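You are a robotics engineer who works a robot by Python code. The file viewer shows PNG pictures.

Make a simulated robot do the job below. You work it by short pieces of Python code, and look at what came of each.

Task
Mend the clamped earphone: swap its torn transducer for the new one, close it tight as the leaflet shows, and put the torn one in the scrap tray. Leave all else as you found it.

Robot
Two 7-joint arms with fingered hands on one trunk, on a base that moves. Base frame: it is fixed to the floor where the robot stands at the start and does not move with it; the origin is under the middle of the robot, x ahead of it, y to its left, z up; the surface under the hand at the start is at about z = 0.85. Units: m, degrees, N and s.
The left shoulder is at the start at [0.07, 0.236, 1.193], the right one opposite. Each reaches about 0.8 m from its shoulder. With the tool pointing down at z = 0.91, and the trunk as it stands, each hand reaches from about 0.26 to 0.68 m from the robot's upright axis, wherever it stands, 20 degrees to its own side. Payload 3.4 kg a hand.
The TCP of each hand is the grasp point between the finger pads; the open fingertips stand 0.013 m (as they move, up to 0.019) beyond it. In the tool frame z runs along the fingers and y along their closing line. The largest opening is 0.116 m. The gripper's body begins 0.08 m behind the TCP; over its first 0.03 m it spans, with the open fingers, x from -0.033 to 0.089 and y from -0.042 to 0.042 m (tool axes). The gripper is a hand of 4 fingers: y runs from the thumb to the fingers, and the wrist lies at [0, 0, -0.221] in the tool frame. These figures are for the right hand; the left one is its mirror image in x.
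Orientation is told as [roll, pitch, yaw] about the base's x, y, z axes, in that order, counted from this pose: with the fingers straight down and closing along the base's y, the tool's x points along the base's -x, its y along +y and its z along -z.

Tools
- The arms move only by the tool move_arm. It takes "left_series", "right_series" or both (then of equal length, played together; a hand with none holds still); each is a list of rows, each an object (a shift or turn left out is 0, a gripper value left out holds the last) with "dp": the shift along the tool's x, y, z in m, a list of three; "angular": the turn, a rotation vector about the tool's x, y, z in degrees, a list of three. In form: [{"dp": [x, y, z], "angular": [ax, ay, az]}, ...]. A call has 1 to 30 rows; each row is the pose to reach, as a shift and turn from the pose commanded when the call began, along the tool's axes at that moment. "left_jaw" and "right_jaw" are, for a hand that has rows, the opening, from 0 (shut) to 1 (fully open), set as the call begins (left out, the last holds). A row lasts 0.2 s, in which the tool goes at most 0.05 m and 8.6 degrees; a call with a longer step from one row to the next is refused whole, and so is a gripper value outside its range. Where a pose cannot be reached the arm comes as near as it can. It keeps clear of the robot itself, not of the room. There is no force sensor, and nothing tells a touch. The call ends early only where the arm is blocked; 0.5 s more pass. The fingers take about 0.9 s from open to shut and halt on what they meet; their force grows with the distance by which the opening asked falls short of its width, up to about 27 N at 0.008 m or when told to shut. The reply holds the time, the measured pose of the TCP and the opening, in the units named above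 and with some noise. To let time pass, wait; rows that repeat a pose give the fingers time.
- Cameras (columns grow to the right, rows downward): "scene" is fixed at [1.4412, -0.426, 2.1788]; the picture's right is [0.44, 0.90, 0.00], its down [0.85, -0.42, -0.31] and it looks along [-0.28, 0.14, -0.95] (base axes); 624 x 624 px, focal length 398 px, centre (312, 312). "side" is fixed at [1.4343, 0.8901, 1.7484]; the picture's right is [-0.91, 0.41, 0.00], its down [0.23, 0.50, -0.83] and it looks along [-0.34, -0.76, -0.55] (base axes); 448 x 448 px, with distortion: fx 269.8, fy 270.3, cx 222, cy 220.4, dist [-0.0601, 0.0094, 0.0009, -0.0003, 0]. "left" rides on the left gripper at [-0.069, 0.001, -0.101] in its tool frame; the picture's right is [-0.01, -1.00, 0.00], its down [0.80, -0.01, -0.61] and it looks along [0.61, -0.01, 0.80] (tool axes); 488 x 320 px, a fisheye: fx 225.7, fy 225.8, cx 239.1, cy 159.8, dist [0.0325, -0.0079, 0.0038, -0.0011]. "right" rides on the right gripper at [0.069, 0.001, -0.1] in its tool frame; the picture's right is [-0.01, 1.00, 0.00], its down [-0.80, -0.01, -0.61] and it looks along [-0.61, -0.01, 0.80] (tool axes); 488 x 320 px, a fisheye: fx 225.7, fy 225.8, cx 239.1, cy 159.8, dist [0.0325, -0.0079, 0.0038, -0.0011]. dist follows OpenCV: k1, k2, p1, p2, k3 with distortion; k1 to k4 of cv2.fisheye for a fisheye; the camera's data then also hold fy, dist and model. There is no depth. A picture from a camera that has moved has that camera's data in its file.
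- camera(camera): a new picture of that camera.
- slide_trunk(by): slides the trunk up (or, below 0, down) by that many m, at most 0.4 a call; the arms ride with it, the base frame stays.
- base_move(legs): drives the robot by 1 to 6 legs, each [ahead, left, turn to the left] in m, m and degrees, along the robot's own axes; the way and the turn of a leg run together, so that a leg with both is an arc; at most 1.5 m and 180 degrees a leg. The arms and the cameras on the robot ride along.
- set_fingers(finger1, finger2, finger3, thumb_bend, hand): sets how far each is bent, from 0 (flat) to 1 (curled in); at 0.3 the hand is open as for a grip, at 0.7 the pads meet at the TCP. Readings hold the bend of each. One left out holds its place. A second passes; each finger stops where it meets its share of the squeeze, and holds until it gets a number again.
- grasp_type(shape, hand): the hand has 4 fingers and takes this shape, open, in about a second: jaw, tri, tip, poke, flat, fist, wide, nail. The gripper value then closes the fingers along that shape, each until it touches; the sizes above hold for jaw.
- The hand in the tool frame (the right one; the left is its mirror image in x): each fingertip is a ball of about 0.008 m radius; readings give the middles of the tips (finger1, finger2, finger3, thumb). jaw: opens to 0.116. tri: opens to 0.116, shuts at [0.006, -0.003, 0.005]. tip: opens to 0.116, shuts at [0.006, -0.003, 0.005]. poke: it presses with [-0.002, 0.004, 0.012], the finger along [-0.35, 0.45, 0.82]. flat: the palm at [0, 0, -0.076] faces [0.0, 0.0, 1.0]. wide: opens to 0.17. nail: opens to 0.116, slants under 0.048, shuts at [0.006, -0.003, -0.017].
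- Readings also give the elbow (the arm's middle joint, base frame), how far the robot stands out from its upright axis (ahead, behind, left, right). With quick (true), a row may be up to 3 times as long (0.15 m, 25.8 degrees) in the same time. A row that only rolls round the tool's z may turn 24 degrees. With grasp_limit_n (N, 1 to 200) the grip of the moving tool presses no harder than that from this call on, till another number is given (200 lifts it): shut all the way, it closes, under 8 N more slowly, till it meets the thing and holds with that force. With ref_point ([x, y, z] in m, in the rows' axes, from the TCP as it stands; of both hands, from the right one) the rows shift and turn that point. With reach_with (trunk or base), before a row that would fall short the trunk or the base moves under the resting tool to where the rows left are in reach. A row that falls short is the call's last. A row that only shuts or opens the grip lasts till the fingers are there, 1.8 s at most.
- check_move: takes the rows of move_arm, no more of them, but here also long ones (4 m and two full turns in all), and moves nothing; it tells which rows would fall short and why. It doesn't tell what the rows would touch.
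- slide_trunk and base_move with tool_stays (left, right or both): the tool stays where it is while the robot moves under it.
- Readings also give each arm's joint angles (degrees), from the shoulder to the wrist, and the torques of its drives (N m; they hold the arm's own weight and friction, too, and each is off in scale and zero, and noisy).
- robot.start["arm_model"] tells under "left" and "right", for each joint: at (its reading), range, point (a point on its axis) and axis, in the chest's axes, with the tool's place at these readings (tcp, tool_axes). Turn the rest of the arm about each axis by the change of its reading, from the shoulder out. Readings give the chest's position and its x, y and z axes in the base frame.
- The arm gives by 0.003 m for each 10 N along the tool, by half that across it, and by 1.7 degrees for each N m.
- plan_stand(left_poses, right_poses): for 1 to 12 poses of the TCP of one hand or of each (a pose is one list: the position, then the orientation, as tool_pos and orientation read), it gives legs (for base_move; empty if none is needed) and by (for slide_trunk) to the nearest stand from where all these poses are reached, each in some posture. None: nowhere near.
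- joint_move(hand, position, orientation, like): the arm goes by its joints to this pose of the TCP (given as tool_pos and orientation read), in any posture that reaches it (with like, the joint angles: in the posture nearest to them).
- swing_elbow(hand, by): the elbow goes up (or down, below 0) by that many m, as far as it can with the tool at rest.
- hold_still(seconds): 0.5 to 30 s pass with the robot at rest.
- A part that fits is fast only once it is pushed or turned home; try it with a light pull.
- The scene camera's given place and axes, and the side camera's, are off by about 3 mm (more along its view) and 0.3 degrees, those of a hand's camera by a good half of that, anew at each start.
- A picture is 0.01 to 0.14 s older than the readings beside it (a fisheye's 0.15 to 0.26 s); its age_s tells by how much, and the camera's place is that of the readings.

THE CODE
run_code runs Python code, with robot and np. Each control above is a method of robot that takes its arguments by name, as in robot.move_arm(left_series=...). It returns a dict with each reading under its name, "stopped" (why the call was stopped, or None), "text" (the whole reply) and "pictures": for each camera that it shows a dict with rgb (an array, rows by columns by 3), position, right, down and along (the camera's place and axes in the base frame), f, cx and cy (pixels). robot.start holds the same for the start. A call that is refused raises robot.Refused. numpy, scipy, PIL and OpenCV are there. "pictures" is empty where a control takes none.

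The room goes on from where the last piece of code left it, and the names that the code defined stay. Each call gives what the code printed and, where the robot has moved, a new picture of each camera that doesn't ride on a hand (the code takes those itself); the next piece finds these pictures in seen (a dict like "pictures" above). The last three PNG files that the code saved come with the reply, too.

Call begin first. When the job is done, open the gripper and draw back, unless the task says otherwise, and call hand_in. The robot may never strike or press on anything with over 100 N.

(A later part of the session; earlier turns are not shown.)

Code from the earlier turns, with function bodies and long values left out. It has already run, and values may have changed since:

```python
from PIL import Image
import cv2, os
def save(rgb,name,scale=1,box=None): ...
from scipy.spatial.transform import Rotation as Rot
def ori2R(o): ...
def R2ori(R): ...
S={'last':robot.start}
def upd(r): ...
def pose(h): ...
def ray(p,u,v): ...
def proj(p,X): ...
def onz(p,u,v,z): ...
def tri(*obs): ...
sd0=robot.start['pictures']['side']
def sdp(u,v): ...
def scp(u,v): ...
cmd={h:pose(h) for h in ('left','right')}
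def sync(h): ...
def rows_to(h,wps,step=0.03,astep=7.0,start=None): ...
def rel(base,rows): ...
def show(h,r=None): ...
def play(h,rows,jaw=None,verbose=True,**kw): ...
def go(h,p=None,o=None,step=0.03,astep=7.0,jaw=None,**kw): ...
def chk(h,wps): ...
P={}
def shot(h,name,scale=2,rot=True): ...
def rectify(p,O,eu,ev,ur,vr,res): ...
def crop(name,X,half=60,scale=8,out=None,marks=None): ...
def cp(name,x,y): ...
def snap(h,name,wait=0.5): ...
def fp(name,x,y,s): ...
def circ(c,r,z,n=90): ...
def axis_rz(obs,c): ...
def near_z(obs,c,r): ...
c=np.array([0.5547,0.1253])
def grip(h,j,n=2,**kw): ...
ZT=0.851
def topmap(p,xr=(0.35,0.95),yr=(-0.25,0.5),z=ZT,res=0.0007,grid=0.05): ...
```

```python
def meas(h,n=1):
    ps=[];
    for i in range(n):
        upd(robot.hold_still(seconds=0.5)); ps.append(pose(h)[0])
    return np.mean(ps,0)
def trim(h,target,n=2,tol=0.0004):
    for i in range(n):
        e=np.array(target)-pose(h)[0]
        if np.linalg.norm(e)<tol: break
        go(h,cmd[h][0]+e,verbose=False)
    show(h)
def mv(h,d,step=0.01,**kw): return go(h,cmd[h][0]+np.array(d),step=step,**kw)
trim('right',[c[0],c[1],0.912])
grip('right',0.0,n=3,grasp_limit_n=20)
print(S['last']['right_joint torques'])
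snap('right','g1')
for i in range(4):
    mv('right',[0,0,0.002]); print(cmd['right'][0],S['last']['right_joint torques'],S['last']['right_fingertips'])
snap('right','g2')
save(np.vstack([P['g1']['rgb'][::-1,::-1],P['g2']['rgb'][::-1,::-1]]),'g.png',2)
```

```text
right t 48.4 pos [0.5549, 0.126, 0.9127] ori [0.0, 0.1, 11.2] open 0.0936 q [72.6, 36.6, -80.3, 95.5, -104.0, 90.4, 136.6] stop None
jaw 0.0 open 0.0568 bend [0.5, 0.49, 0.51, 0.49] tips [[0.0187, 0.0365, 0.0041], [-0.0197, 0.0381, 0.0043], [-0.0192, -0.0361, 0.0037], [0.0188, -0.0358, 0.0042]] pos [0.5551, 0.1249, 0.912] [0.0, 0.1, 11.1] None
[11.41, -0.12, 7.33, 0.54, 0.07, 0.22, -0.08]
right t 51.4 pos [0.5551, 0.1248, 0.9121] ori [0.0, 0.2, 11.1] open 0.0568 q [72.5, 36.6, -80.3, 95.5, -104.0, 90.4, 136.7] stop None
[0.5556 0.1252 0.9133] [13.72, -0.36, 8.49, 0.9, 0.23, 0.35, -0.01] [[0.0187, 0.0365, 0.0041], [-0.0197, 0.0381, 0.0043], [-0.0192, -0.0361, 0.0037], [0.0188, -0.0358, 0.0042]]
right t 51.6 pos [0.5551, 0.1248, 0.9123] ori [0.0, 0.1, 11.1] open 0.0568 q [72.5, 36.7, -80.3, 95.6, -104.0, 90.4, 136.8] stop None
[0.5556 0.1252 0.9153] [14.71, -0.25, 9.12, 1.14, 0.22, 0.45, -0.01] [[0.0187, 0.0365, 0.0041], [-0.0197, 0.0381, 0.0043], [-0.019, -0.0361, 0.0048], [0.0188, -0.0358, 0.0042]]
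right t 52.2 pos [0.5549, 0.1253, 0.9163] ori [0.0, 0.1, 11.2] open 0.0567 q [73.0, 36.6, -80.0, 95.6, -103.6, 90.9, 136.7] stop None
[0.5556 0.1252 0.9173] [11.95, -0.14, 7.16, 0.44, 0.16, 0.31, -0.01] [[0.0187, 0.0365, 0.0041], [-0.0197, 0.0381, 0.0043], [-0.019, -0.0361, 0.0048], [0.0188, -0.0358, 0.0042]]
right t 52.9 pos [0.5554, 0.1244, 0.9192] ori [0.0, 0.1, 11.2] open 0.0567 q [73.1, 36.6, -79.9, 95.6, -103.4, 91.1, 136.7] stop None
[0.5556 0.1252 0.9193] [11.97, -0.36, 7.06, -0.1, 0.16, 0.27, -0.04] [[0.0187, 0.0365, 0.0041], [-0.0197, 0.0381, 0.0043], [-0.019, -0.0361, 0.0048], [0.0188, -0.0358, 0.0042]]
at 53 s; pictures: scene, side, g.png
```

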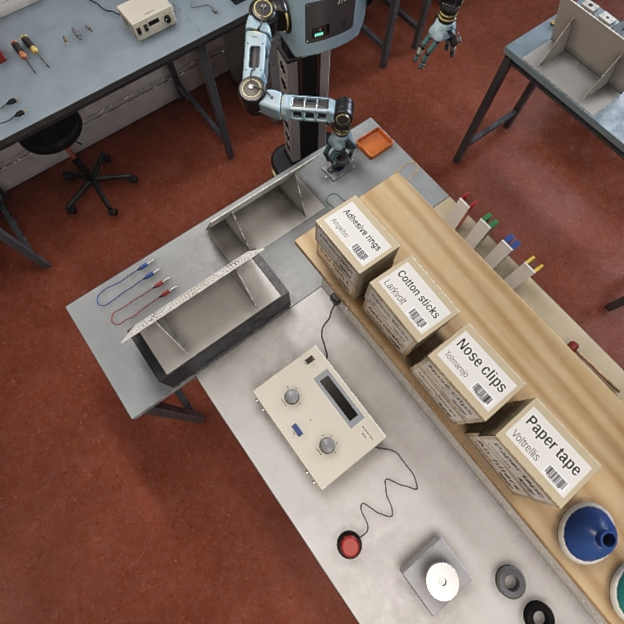

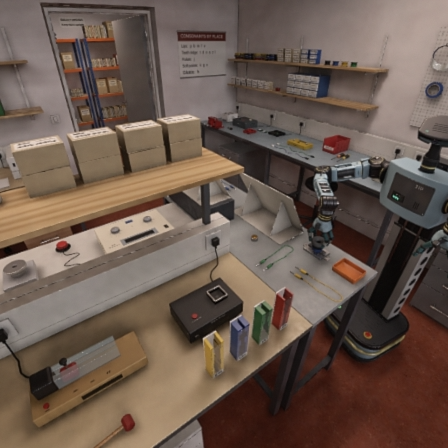

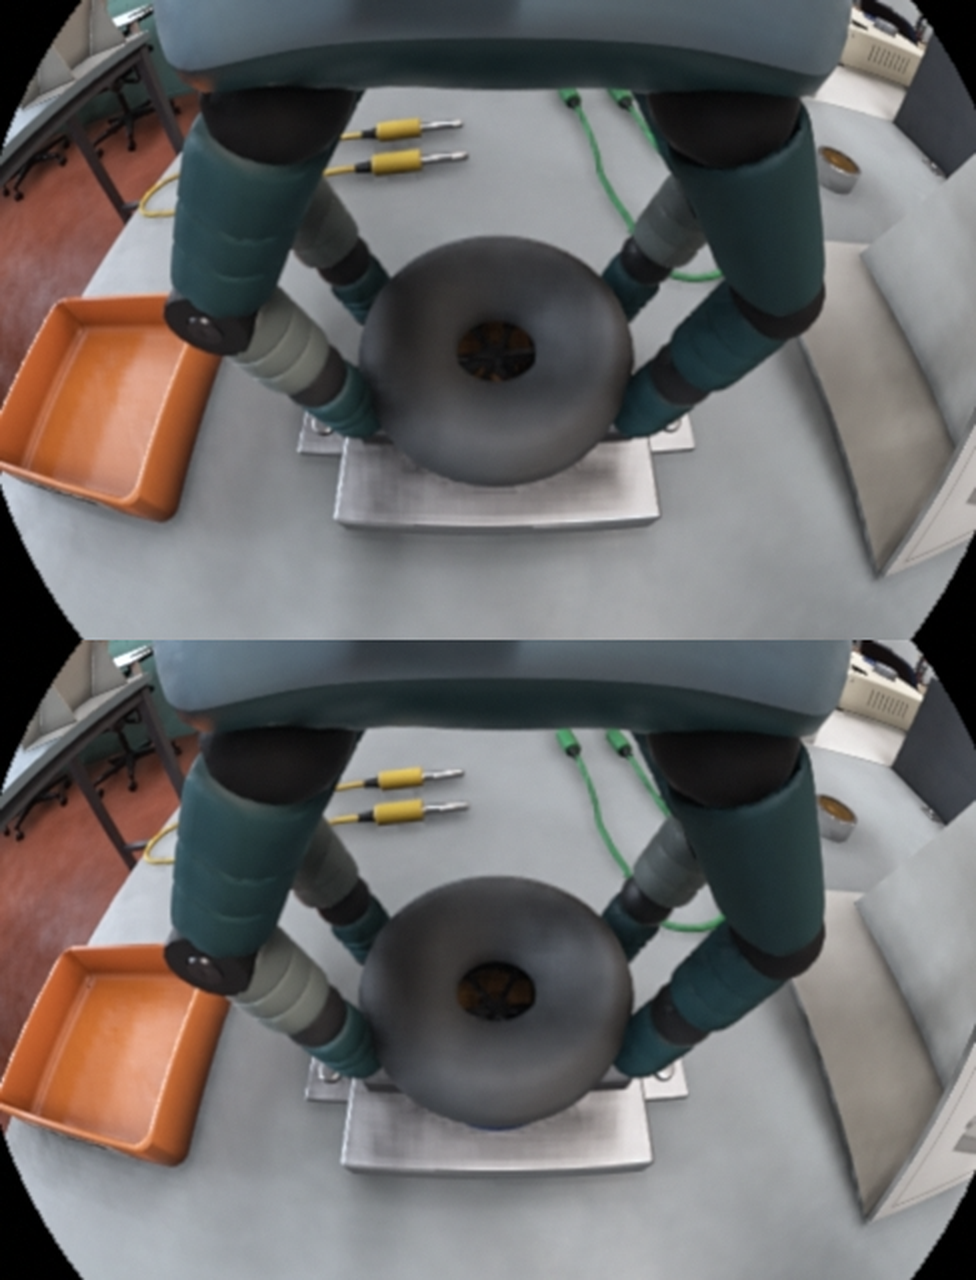

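```python
CUSH_SEAT=np.array([0.5551,0.1249,0.912])
mv('right',[0,0,0.035],step=0.008)
snap('right','g3')
go('right',[0.638,0.19,0.95],step=0.02)
go('right',[0.638,0.19,0.875],step=0.015)
snap('right','g4')
def probe(h,n,dz=-0.001,thr=1.2,verbose=True):
    t0=None
    for i in range(n):
        go(h,cmd[h][0]+np.array([0,0,dz]),verbose=False)
        r=upd(robot.hold_still(seconds=0.5))
        t=np.array(r[h+'_joint torques'])
        if verbose: print('cmd',cmd[h][0][2].round(4),'pos',r[h+'_tool_pos'],r[h+'_orientation'],'tq',t,'open',r[h+'_opening'])
        if t0 is None: t0=t
        if abs(t[0]-t0[0])>thr: return True
    return False
save(np.vstack([P['g3']['rgb'][::-1,::-1],P['g4']['rgb'][::-1,::-1]]),'g.png',2)
probe('right',8,-0.0015)
```

```text
right t 55.0 pos [0.5548, 0.1257, 0.9545] ori [0.0, 0.1, 11.2] open 0.0554 q [76.1, 36.8, -77.7, 97.0, -100.6, 95.1, 137.5] stop None
right t 57.4 pos [0.6383, 0.1898, 0.9495] ori [0.0, 0.2, 11.2] open 0.0555 q [80.0, 13.8, -79.1, 62.2, -102.5, 92.9, 126.2] stop None
right t 59.1 pos [0.6387, 0.1902, 0.8755] ori [0.0, 0.1, 11.2] open 0.0555 q [73.7, 11.6, -82.3, 56.8, -105.8, 84.8, 123.8] stop None
cmd 0.8735 pos [0.64, 0.19, 0.8729] [0.0, 0.1, 11.2] tq [13.79 -1.6   5.64  0.42  0.12  0.22 -0.03] open 0.0555
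cmd 0.872 pos [0.6392, 0.1906, 0.8708] [0.0, 0.1, 11.2] tq [13.73 -1.78  5.76  0.36  0.09  0.22 -0.01] open 0.0555
cmd 0.8705 pos [0.638, 0.1903, 0.8695] [0.0, 0.1, 11.2] tq [13.73 -1.71  5.78  0.29  0.1   0.2  -0.01] open 0.0555
cmd 0.869 pos [0.6393, 0.1903, 0.8682] [0.0, 0.1, 11.2] tq [13.79 -1.56  5.74  0.29  0.12  0.24 -0.02] open 0.0555
cmd 0.8675 pos [0.6389, 0.191, 0.8664] [0.0, 0.1, 11.2] tq [13.66 -1.54  5.72  0.38  0.12  0.22 -0.03] open 0.0555
cmd 0.866 pos [0.6386, 0.1913, 0.8646] [0.0, 0.1, 11.2] tq [13.64 -1.96  5.63  0.28  0.1   0.21 -0.03] open 0.0555
cmd 0.8645 pos [0.6389, 0.1911, 0.8626] [0.0, 0.1, 11.2] tq [13.71 -1.72  5.61  0.26  0.12  0.21 -0.01] open 0.0555
cmd 0.863 pos [0.6392, 0.1905, 0.8624] [0.0, 0.1, 11.2] tq [12.8  -1.06  5.09 -0.06 -0.02  0.27  0.  ] open 0.0557
at 71 s; pictures: scene, side, g.png
```

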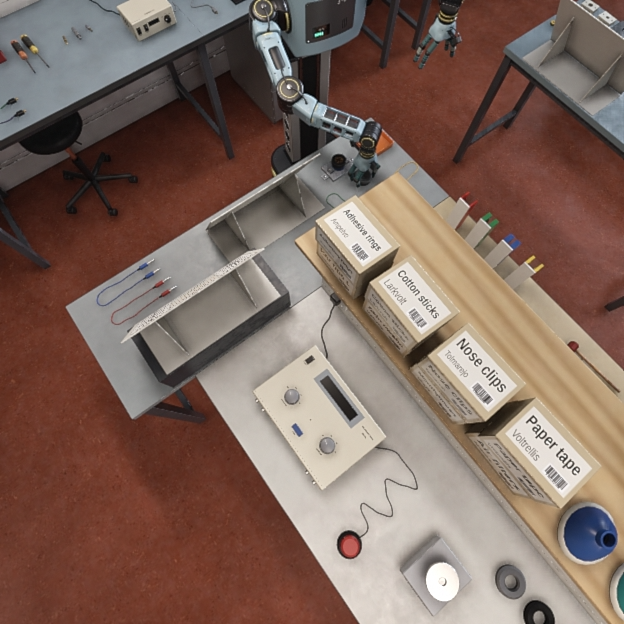

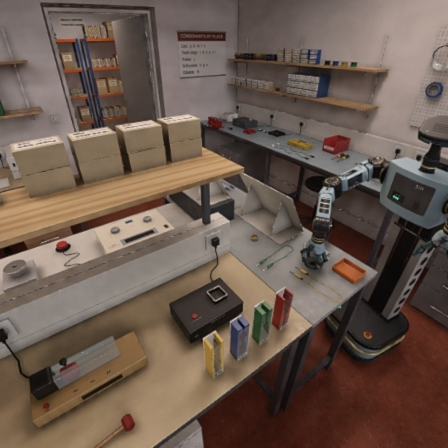

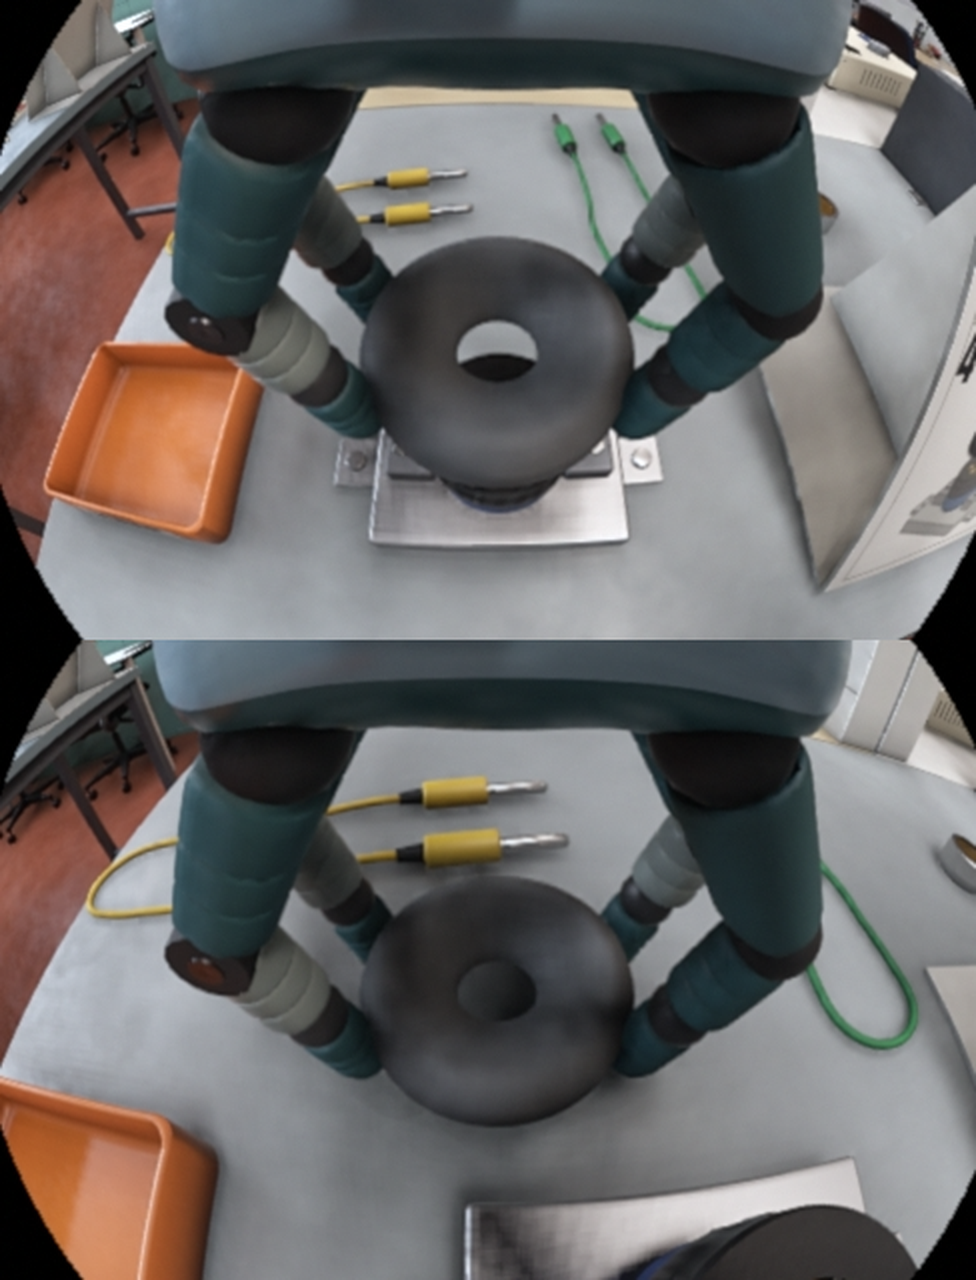

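```python
mv('right',[0,0,0.0012])
CUSH_PUT=pose('right')[0].copy()
grip('right',0.75,n=3)
snap('right','g5')
go('right',[0.638,0.19,0.95],step=0.015)
snap('right','g6')
go('right',[c[0],c[1],0.945],step=0.03)
snap('right','c0')
go('right',[0.50,0.112,0.95],[0,-15,11],jaw=1.0)
go('right',[0.505,0.113,0.905],[0,-35,11]); snap('right','c1')
save(np.vstack([P['g5']['rgb'][::-1,::-1],P['g6']['rgb'][::-1,::-1]]),'g.png',2)
a=crop('c0',[c[0],c[1],0.90],60,7); b=crop('c1',[c[0],c[1],0.89],60,7)
save(np.vstack([P['g5']['rgb'][::-1,::-1],P['g6']['rgb'][::-1,::-1]]),'g.png',1.5)
```

```text
right t 71.8 pos [0.6392, 0.1908, 0.8625] ori [0.0, 0.1, 11.2] open 0.0553 q [72.8, 11.1, -82.7, 55.8, -106.2, 83.6, 123.5] stop None
jaw 0.75 open 0.0883 bend [0.4, 0.4, 0.4, 0.4] tips [[0.0187, 0.0531, 0.0049], [-0.0188, 0.0516, 0.0045], [-0.0195, -0.0522, 0.0055], [0.0197, -0.0521, 0.0052]] pos [0.6381, 0.1921, 0.8632] [0.0, 0.1, 11.2] None
right t 75.6 pos [0.6384, 0.1912, 0.9488] ori [0.0, 0.1, 11.2] open 0.0883 q [80.1, 13.6, -79.3, 61.9, -102.5, 92.7, 126.1] stop None
right t 77.6 pos [0.5553, 0.126, 0.9428] ori [0.0, 0.0, 11.2] open 0.0883 q [75.1, 36.9, -78.2, 96.9, -101.6, 94.0, 137.3] stop None
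right t 79.3 pos [0.5002, 0.1118, 0.95] ori [0.2, -15.1, 10.9] open 0.1157 q [71.0, 53.1, -78.1, 126.1, -114.4, 86.1, 150.6] stop None
right t 80.6 pos [0.5052, 0.1122, 0.9048] ori [0.1, -35.1, 10.9] open 0.1157 q [59.5, 59.7, -85.9, 135.3, -150.0, 72.0, 162.0] stop None
at 81 s; pictures: scene, side, c0_c.png, c1_c.png, g.png
```

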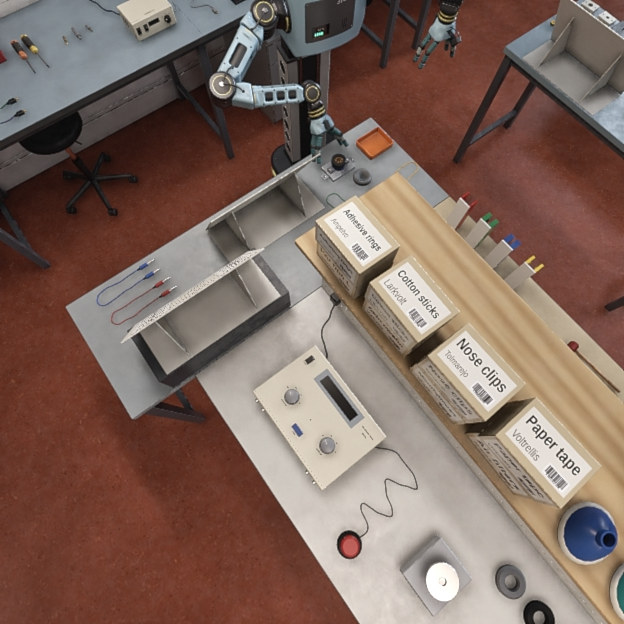

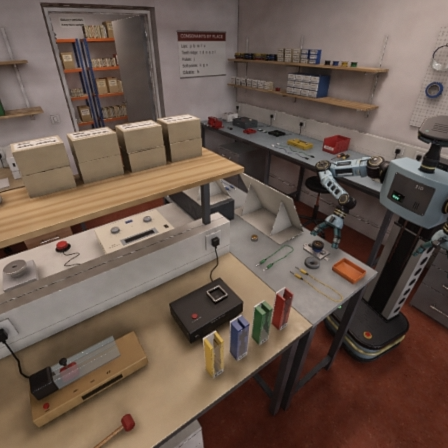

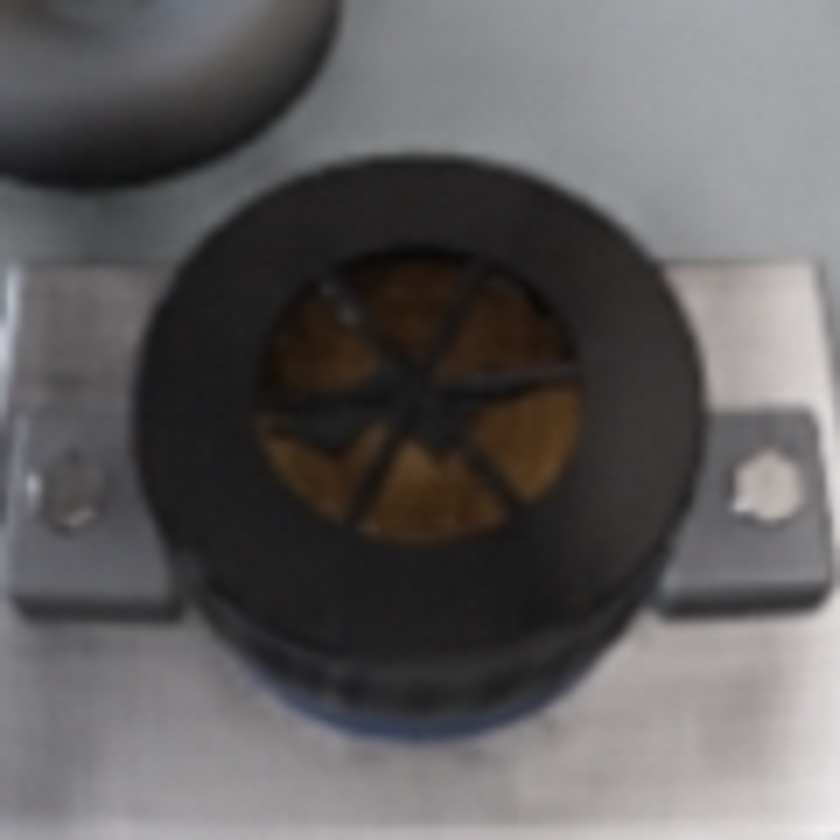

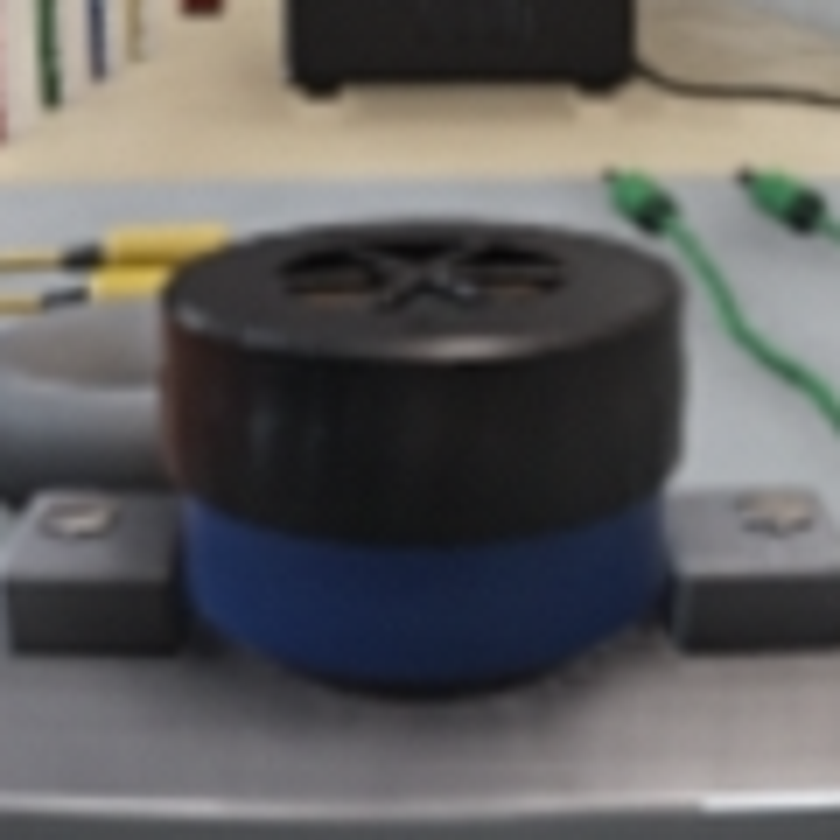

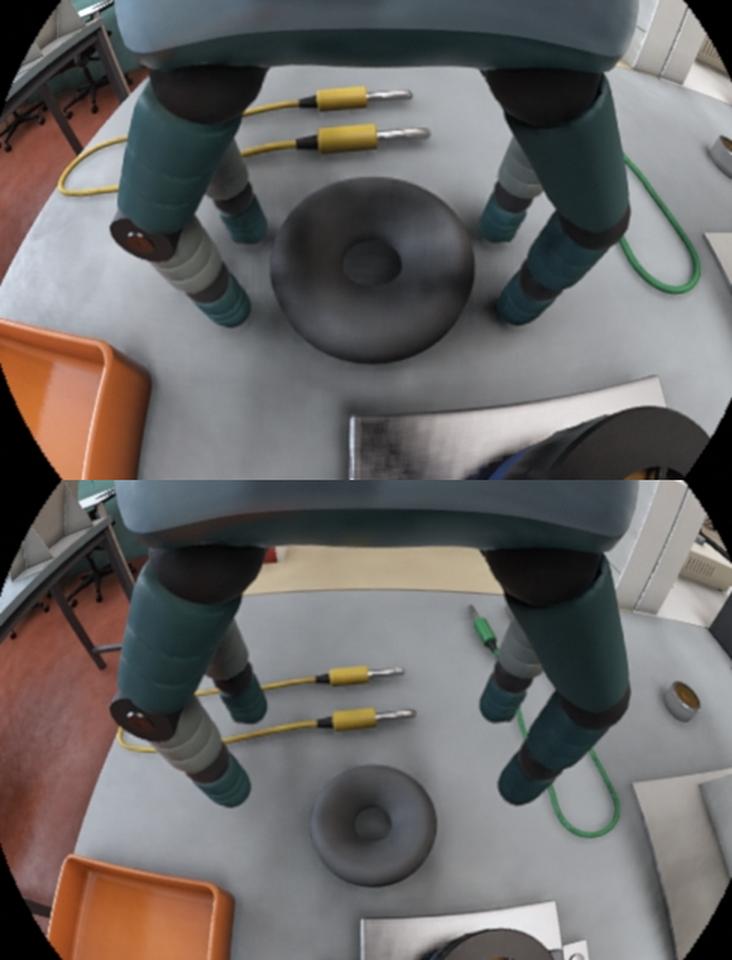

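```python
print('cap top centre',tri(cp('c0',418,393),cp('c1',423,278)))
for nme,xy in dict(L=(160,400),R=(686,400),Ltop=(163,300),Rtop=(684,290)).items(): print(nme,axis_rz(cp('c1',*xy),c))
print('top',near_z(cp('c1',423,355),c,0.028),'bot',near_z(cp('c1',423,548),c,0.0285))
print('block screw',tri(cp('c0',768,487),cp('c1',778,510)),tri(cp('c0',68,488),cp('c1',80,515)))
AM=robot.start['arm_model']
def fk(h,q,r=None):
    r=r or S['last']; m=AM[h]
    Rc=np.array(r['chest axes']).T; pc=np.array(r['chest position'])
    T_R=np.eye(3);T_p=np.zeros(3); pts=[];axs=[]
    for i in range(7):
        a=np.array(m['axis'][i]);a=a/np.linalg.norm(a);p=np.array(m['point'][i])
        pts.append(pc+Rc@(T_R@p+T_p)); axs.append(Rc@T_R@a)
        Ri=Rot.from_rotvec(a*np.radians(q[i]-m['at'][i])).as_matrix()
        T_p=T_R@(p-Ri@p)+T_p; T_R=T_R@Ri
    tcp=pc+Rc@(T_R@np.array(m['tcp'])+T_p); Rt=Rc@T_R@np.array(m['tool_axes']).T
    return tcp,Rt,np.array(pts),np.array(axs)
def jac(h):
    tcp,Rt,pts,axs=fk(h,S['last'][h+'_joint angles'])
    return np.vstack([np.cross(axs,tcp-pts).T,axs.T])
TQ0={}
def tq(h): return np.array(S['last'][h+'_joint torques'])
def tare(h,n=2):
    ts=[]
    for i in range(n): upd(robot.hold_still(seconds=0.5)); ts.append(tq(h))
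    TQ0[h]=np.mean(ts,0)
def force(h):
    # force the hand exerts on the world (base axes), and torque about the vertical
    J=jac(h); d=tq(h)-TQ0[h]; w=1/np.array([.25,.25,.2,.2,.06,.06,.03])
    A=np.vstack([J.T*w[:,None],np.diag([0,0,0,1/0.1,1/0.1,1/3.])]); b=np.concatenate([d*w,np.zeros(6)])
    x=np.linalg.lstsq(A,b,rcond=None)[0]; return x[:3].round(1),round(float(x[5]),2)
print(fk('right',S['last']['right_joint angles'])[0],pose('right')[0])
go('right',[0.50,0.112,0.95],[0,-15,11])
go('right',[c[0],c[1],0.945],[0,0,-12],jaw=0.7)
go('right',[c[0],c[1],0.901],step=0.012)
trim('right',[0.5551,0.1251,0.901])
tare('right'); snap('right','c2')
grip('right',0.0,n=3,grasp_limit_n=200)
snap('right','c3'); print(force('right'),tq('right')); show('right')
save(np.vstack([P['c2']['rgb'][::-1,::-1],P['c3']['rgb'][::-1,::-1]]),'g.png',2)
```

```text
cap top centre (array([0.5547, 0.125 , 0.9061]), [0.0004, 0.0004])
L (np.float64(0.02841526622241116), np.float64(0.8941667036239875), array([0.5442, 0.1517, 0.8942]))
R (np.float64(0.029601193788708267), np.float64(0.8935494405117581), array([0.5555, 0.0957, 0.8935]))
Ltop (np.float64(0.02743145248160796), np.float64(0.9052861997895647), array([0.5447, 0.1508, 0.9053]))
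Rtop (np.float64(0.0289166984364582), np.float64(0.905842210263742), array([0.5556, 0.0964, 0.9058]))
top 0.9059883708725232 bot 0.8869332550582545
block screw (array([0.5632, 0.0853, 0.878 ]), [0.0007, 0.0007]) (array([0.5485, 0.1648, 0.8778]), [0.0003, 0.0003])
[0.503  0.1109 0.9056] [0.5048 0.1121 0.9044]
right t 82.5 pos [0.4996, 0.1114, 0.9507] ori [0.1, -15.0, 10.8] open 0.1157 q [72.5, 53.3, -78.9, 126.4, -113.3, 86.2, 150.9] stop None
right t 84.0 pos [0.5534, 0.1261, 0.9452] ori [0.0, -0.1, -12.1] open 0.0786 q [74.4, 36.9, -76.6, 97.4, -102.0, 95.2, 160.6] stop None
right t 85.4 pos [0.5538, 0.1246, 0.9012] ori [0.0, -0.1, -12.0] open 0.0801 q [70.6, 36.4, -78.9, 95.5, -105.7, 90.6, 159.5] stop None
right t 86.6 pos [0.5561, 0.1243, 0.9015] ori [0.0, -0.1, -12.0] open 0.0801 q [70.6, 36.4, -78.9, 95.2, -105.7, 90.5, 159.3] stop None
jaw 0.0 open 0.041 bend [0.55, 0.57, 0.58, 0.55] tips [[0.0192, 0.0288, 0.0044], [-0.0189, 0.0267, 0.0043], [-0.0188, -0.0261, 0.0039], [0.0196, -0.0273, 0.0047]] pos [0.5563, 0.1245, 0.9012] [0.1, -0.2, -12.0] None
(array([-0.4, -0.8,  1.5]), -0.05) [11.89 -0.21  7.09  0.31  0.06  0.41  0.04]
right t 91.0 pos [0.5563, 0.1245, 0.9012] ori [0.1, -0.2, -12.0] open 0.041 q [70.5, 36.5, -78.9, 95.3, -105.7, 90.3, 159.2] stop None
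at 91 s; pictures: scene, side, g.png
```

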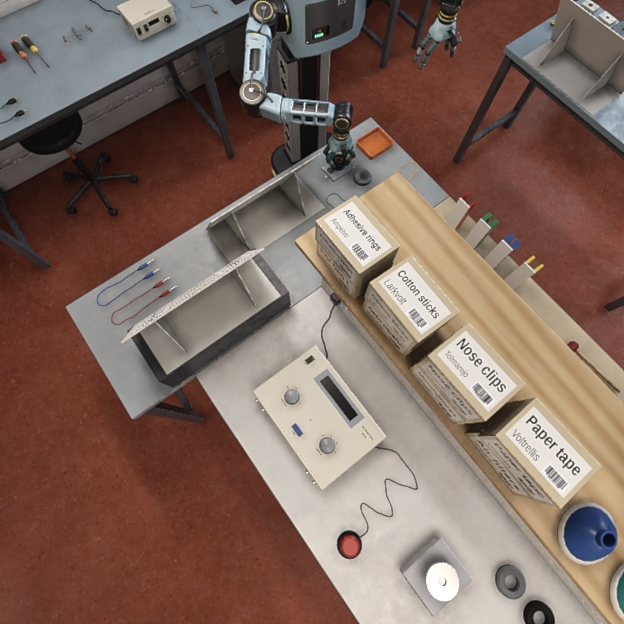

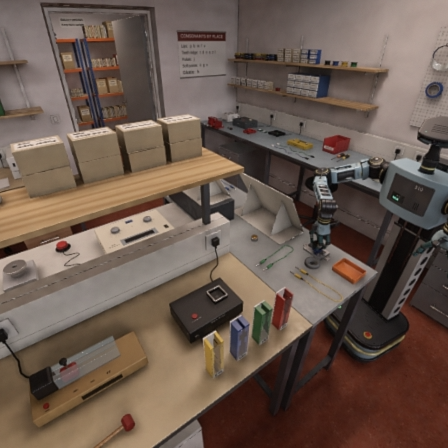

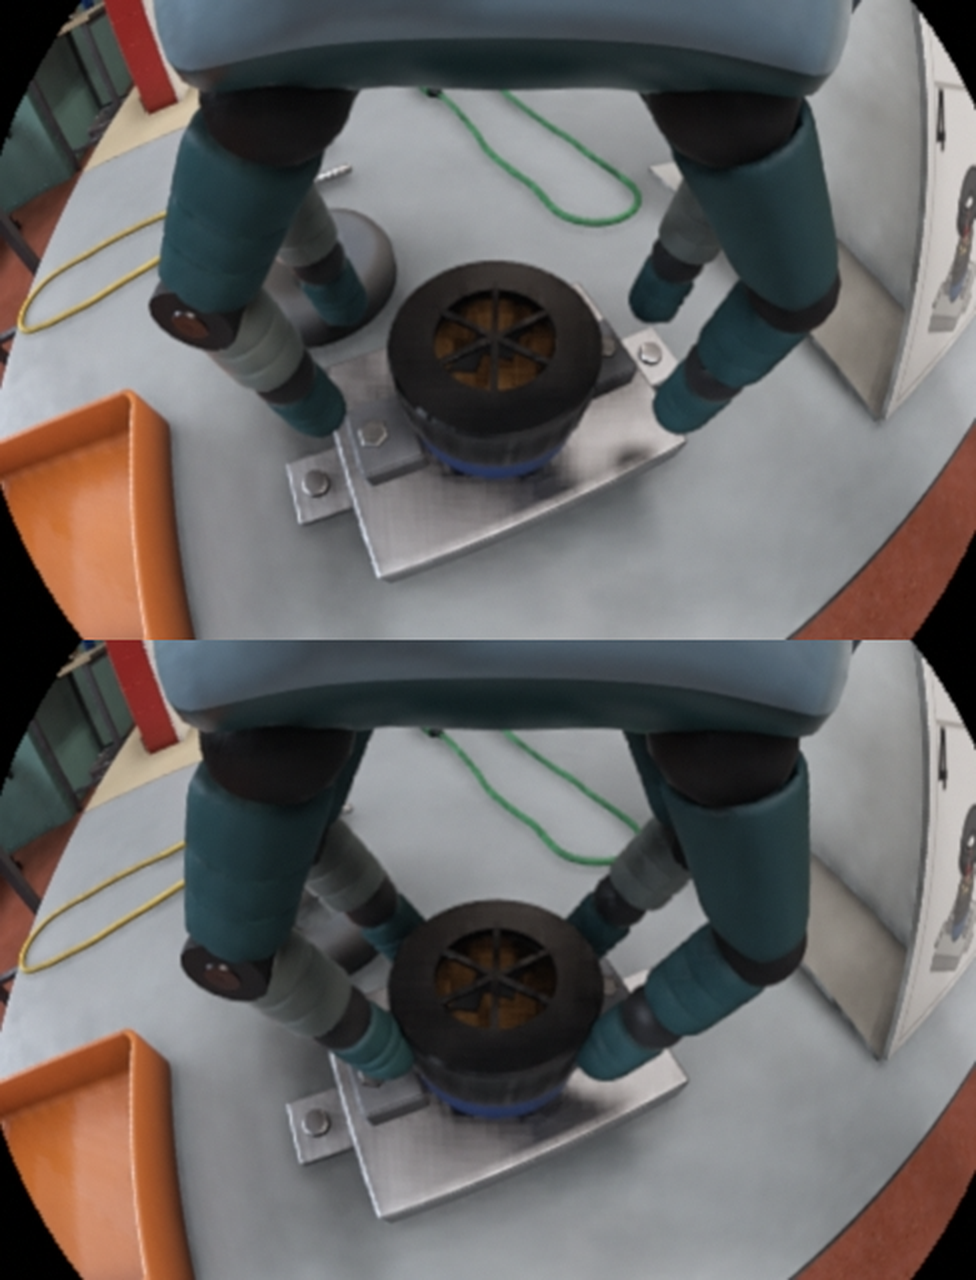

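```python
YAW={'right':-12.0}
def turn(h,d,dz=0,astep=10,dxy=(0,0)):
    n=max(1,int(np.ceil(abs(d)/astep))); p0,R=cmd[h]
    rows=[(p0+np.array([dxy[0],dxy[1],dz])*i/n, Rot.from_euler('z',d*i/n,degrees=True).as_matrix()@R) for i in range(1,n+1)]
    play(h,rows,verbose=False); YAW[h]+=d
def stat(h,hold=True):
    if hold: upd(robot.hold_still(seconds=0.5))
    r=S['last']; f,t=force(h)
    print('yaw %.0f'%YAW[h],'cmd',cmd[h][0],'pos',r[h+'_tool_pos'],r[h+'_orientation'],'F',f,'Tz',t,'tq7',r[h+'_joint torques'][6],'q7',r[h+'_joint angles'][6],'open',r[h+'_opening'])
    return f,t
def strip(names,box=(170,100,330,260),scale=2.5,cols=4,out='strip.png'):
    ims=[]
    for nm in names:
        im=Image.fromarray(P[nm]['rgb'][::-1,::-1]).crop(box); im=im.resize((int(im.width*scale),int(im.height*scale)),Image.BICUBIC)
        a=(255*(np.array(im)/255.)**0.7).astype(np.uint8); cv2.putText(a,nm,(4,16),0,0.55,(255,255,0),1); ims.append(a)
    while len(ims)%cols: ims.append(np.zeros_like(ims[0]))
    Image.fromarray(np.vstack([np.hstack(ims[i:i+cols]) for i in range(0,len(ims),cols)])).save(out)
mv('right',[-0.0008,0.0004,0]); stat('right')
names=['c3']
for i in range(5):
    turn('right',4); stat('right'); snap('right','t%d'%i,0); names.append('t%d'%i)
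strip(names,cols=3)
```

```text
right t 91.4 pos [0.5563, 0.1245, 0.9012] ori [0.1, -0.2, -12.0] open 0.041 q [70.5, 36.5, -78.9, 95.3, -105.7, 90.3, 159.2] stop None
yaw -12 cmd [0.5555 0.1251 0.9017] pos [0.5563, 0.1245, 0.9012] [0.1, -0.2, -12.0] F [-1.1 -0.2  1.5] Tz -0.06 tq7 0.05 q7 159.2 open 0.041
yaw -8 cmd [0.5555 0.1251 0.9017] pos [0.5564, 0.1246, 0.9012] [0.5, -0.2, -8.2] F [-1.4  0.5  1.5] Tz 0.11 tq7 -0.12 q7 155.5 open 0.041
yaw -4 cmd [0.5555 0.1251 0.9017] pos [0.5564, 0.1248, 0.9011] [0.0, 0.0, -4.1] F [-1.6  0.5  1.4] Tz 0.1 tq7 -0.11 q7 151.5 open 0.0411
yaw 0 cmd [0.5555 0.1251 0.9017] pos [0.5559, 0.1259, 0.9019] [0.1, 0.0, -0.2] F [-3.7  1.   1.1] Tz 0.08 tq7 -0.09 q7 147.7 open 0.0411
yaw 4 cmd [0.5555 0.1251 0.9017] pos [0.556, 0.126, 0.9019] [0.1, -0.1, 4.0] F [-1.6  0.3  1.3] Tz 0.08 tq7 -0.09 q7 143.5 open 0.0411
yaw 8 cmd [0.5555 0.1251 0.9017] pos [0.5561, 0.1261, 0.9019] [0.1, -0.1, 7.9] F [-1.3  0.2  1.2] Tz 0.04 tq7 -0.05 q7 139.5 open 0.0411
at 99 s; pictures: scene, side, strip.png
```

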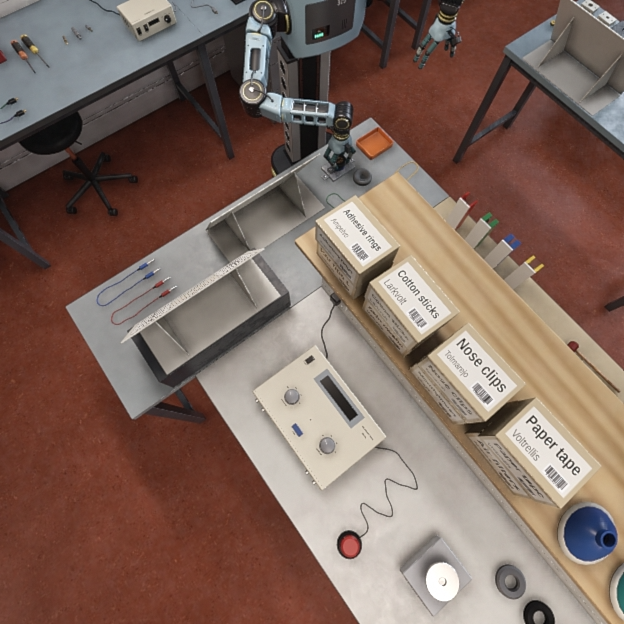

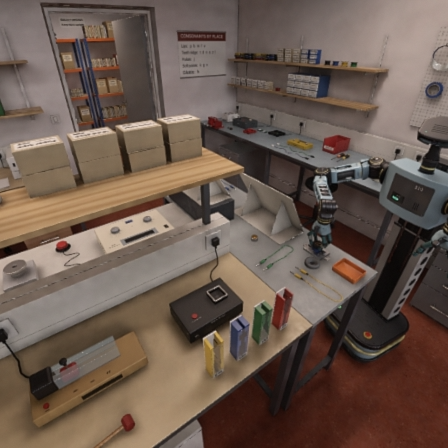

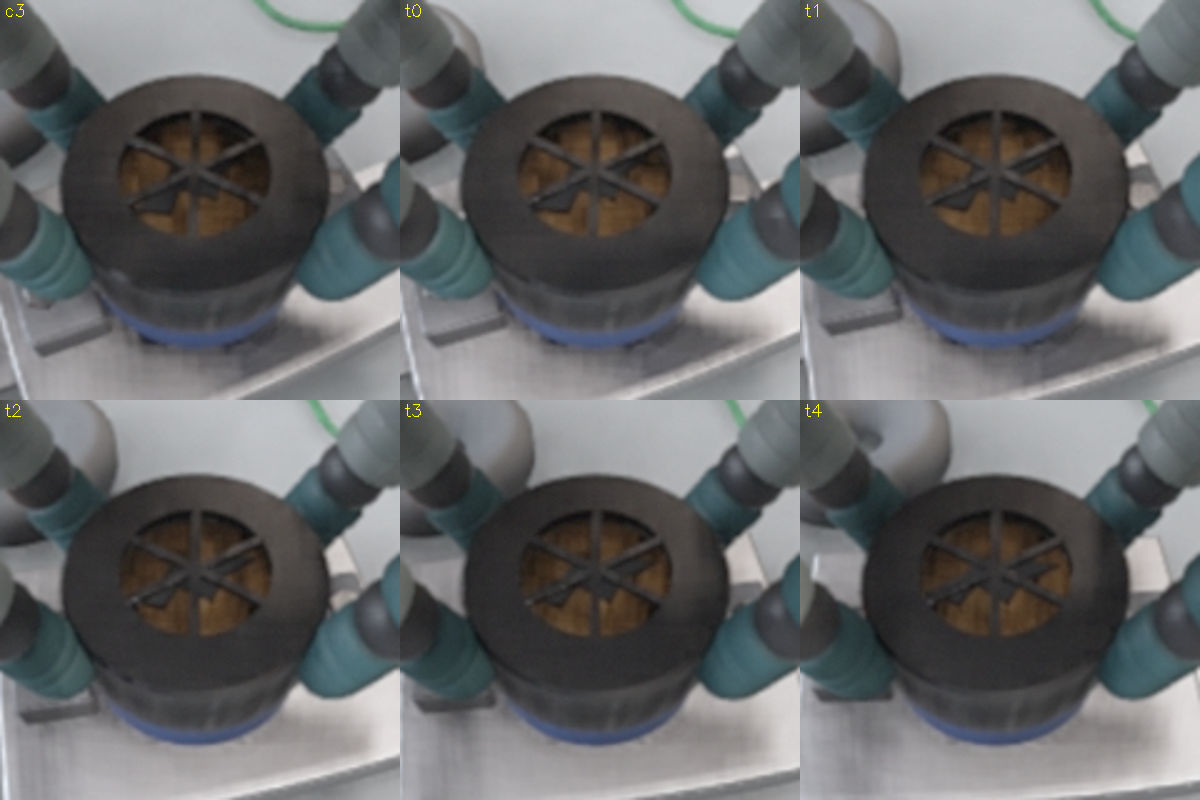

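```python
names=[]
f=force('right')[0]
for i in range(12):
    dz=np.clip((3.0-f[2])*0.00025,-0.001,0.001)
    turn('right',25,dz=dz,dxy=-f[:2]*0.00007); f,t=stat('right')
    snap('right','u%d'%i,0); names.append('u%d'%i)
    if abs(t)>0.5 or np.linalg.norm(f)>20: break
strip(names,cols=4,scale=2)
```

```text
yaw 33 cmd [0.5556 0.1251 0.9022] pos [0.556, 0.1261, 0.9005] [0.1, -0.1, 33.1] F [-0.9 -0.4  1.6] Tz 0.01 tq7 -0.02 q7 114.5 open 0.0411
yaw 58 cmd [0.5557 0.1251 0.9025] pos [0.5559, 0.1265, 0.9006] [0.2, 0.0, 57.8] F [-0.9  0.1  1.2] Tz -0.0 tq7 -0.01 q7 89.9 open 0.0412
yaw 83 cmd [0.5557 0.1251 0.9029] pos [0.5565, 0.1266, 0.9016] [0.2, -0.1, 83.2] F [ 0.3 -3.3  1.8] Tz 0.0 tq7 -0.01 q7 64.8 open 0.041
yaw 108 cmd [0.5557 0.1253 0.9032] pos [0.5549, 0.1281, 0.9022] [0.0, -0.1, 108.2] F [ 0.8 -3.1  4.1] Tz 0.03 tq7 -0.04 q7 40.3 open 0.041
yaw 133 cmd [0.5556 0.1256 0.903 ] pos [0.5545, 0.1281, 0.9022] [0.0, -0.1, 133.2] F [ 3.5 -0.7  1.4] Tz 0.04 tq7 -0.06 q7 15.1 open 0.041
yaw 158 cmd [0.5554 0.1256 0.9034] pos [0.5538, 0.1262, 0.9018] [0.1, -0.2, 158.0] F [ 5.7 -1.7  3.8] Tz 0.04 tq7 -0.05 q7 -9.5 open 0.0408
yaw 183 cmd [0.555  0.1257 0.9032] pos [0.5542, 0.1264, 0.902] [0.0, -0.2, -176.8] F [ 3.2 -1.6  4.1] Tz 0.06 tq7 -0.07 q7 -34.4 open 0.0409
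yaw 208 cmd [0.5548 0.1258 0.9029] pos [0.5543, 0.126, 0.902] [-0.1, -0.2, -152.1] F [ 3.7 -0.9  3.9] Tz 0.04 tq7 -0.05 q7 -59.2 open 0.0412
yaw 233 cmd [0.5545 0.1259 0.9027] pos [0.555, 0.1251, 0.9017] [-0.3, -0.2, -127.1] F [3.2 2.6 1.7] Tz 0.02 tq7 -0.04 q7 -84.2 open 0.0411
yaw 258 cmd [0.5543 0.1257 0.903 ] pos [0.5553, 0.1249, 0.9018] [-0.4, -0.2, -101.9] F [2.  2.8 1.3] Tz 0.03 tq7 -0.05 q7 -109.1 open 0.0411
yaw 283 cmd [0.5541 0.1255 0.9034] pos [0.5547, 0.1235, 0.9015] [-0.1, -0.1, -76.8] F [-1.5  2.   3.6] Tz 0.0 tq7 -0.02 q7 -134.0 open 0.0408
yaw 308 cmd [0.5543 0.1254 0.9033] pos [0.5551, 0.1236, 0.9015] [-0.3, -0.1, -52.1] F [-0.8  0.4  0.9] Tz 0.01 tq7 -0.03 q7 -158.8 open 0.0411
at 121 s; pictures: scene, side, strip.png
```

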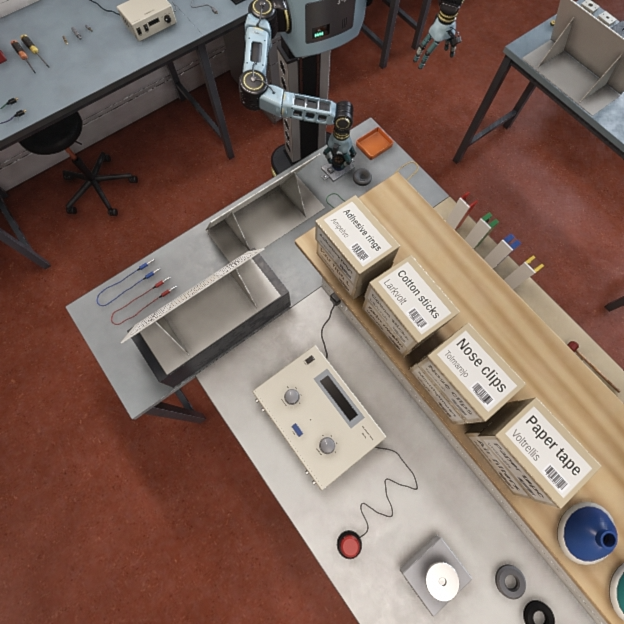

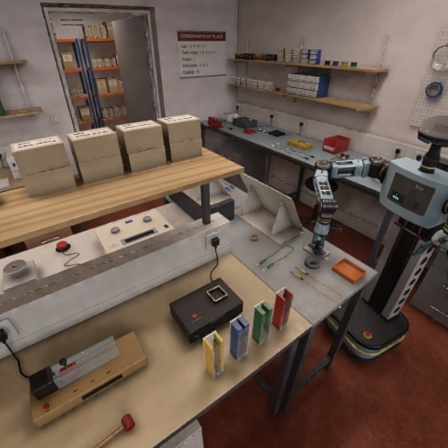

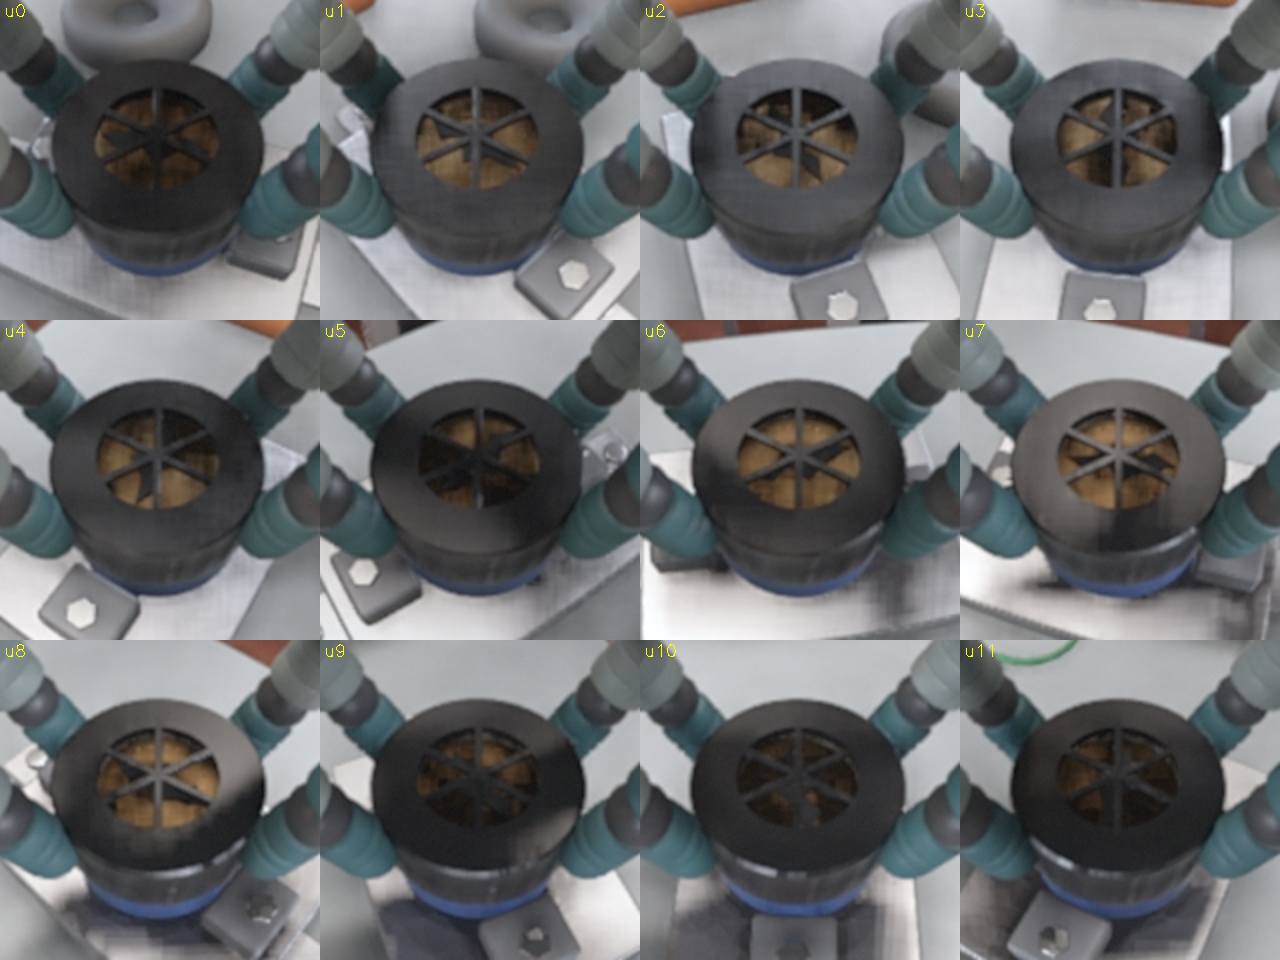

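```python
for i in range(3):
    mv('right',[0,0,0.001],verbose=False); f,t=stat('right')
    if f[2]>7: break
```

```text
yaw 308 cmd [0.5543 0.1254 0.9043] pos [0.5551, 0.1235, 0.9016] [-0.3, -0.2, -52.2] F [-2.5  1.   3.4] Tz -0.0 tq7 -0.02 q7 -158.6 open 0.0411
yaw 308 cmd [0.5543 0.1254 0.9053] pos [0.5551, 0.1235, 0.9017] [-0.3, -0.1, -52.2] F [-2.8  1.   5.7] Tz -0.01 tq7 -0.01 q7 -158.5 open 0.0411
yaw 308 cmd [0.5543 0.1254 0.9063] pos [0.5551, 0.1235, 0.9017] [-0.3, -0.1, -52.2] F [-2.8  0.9  5.6] Tz -0.0 tq7 -0.02 q7 -158.5 open 0.041
at 125 s; pictures: scene, side
```

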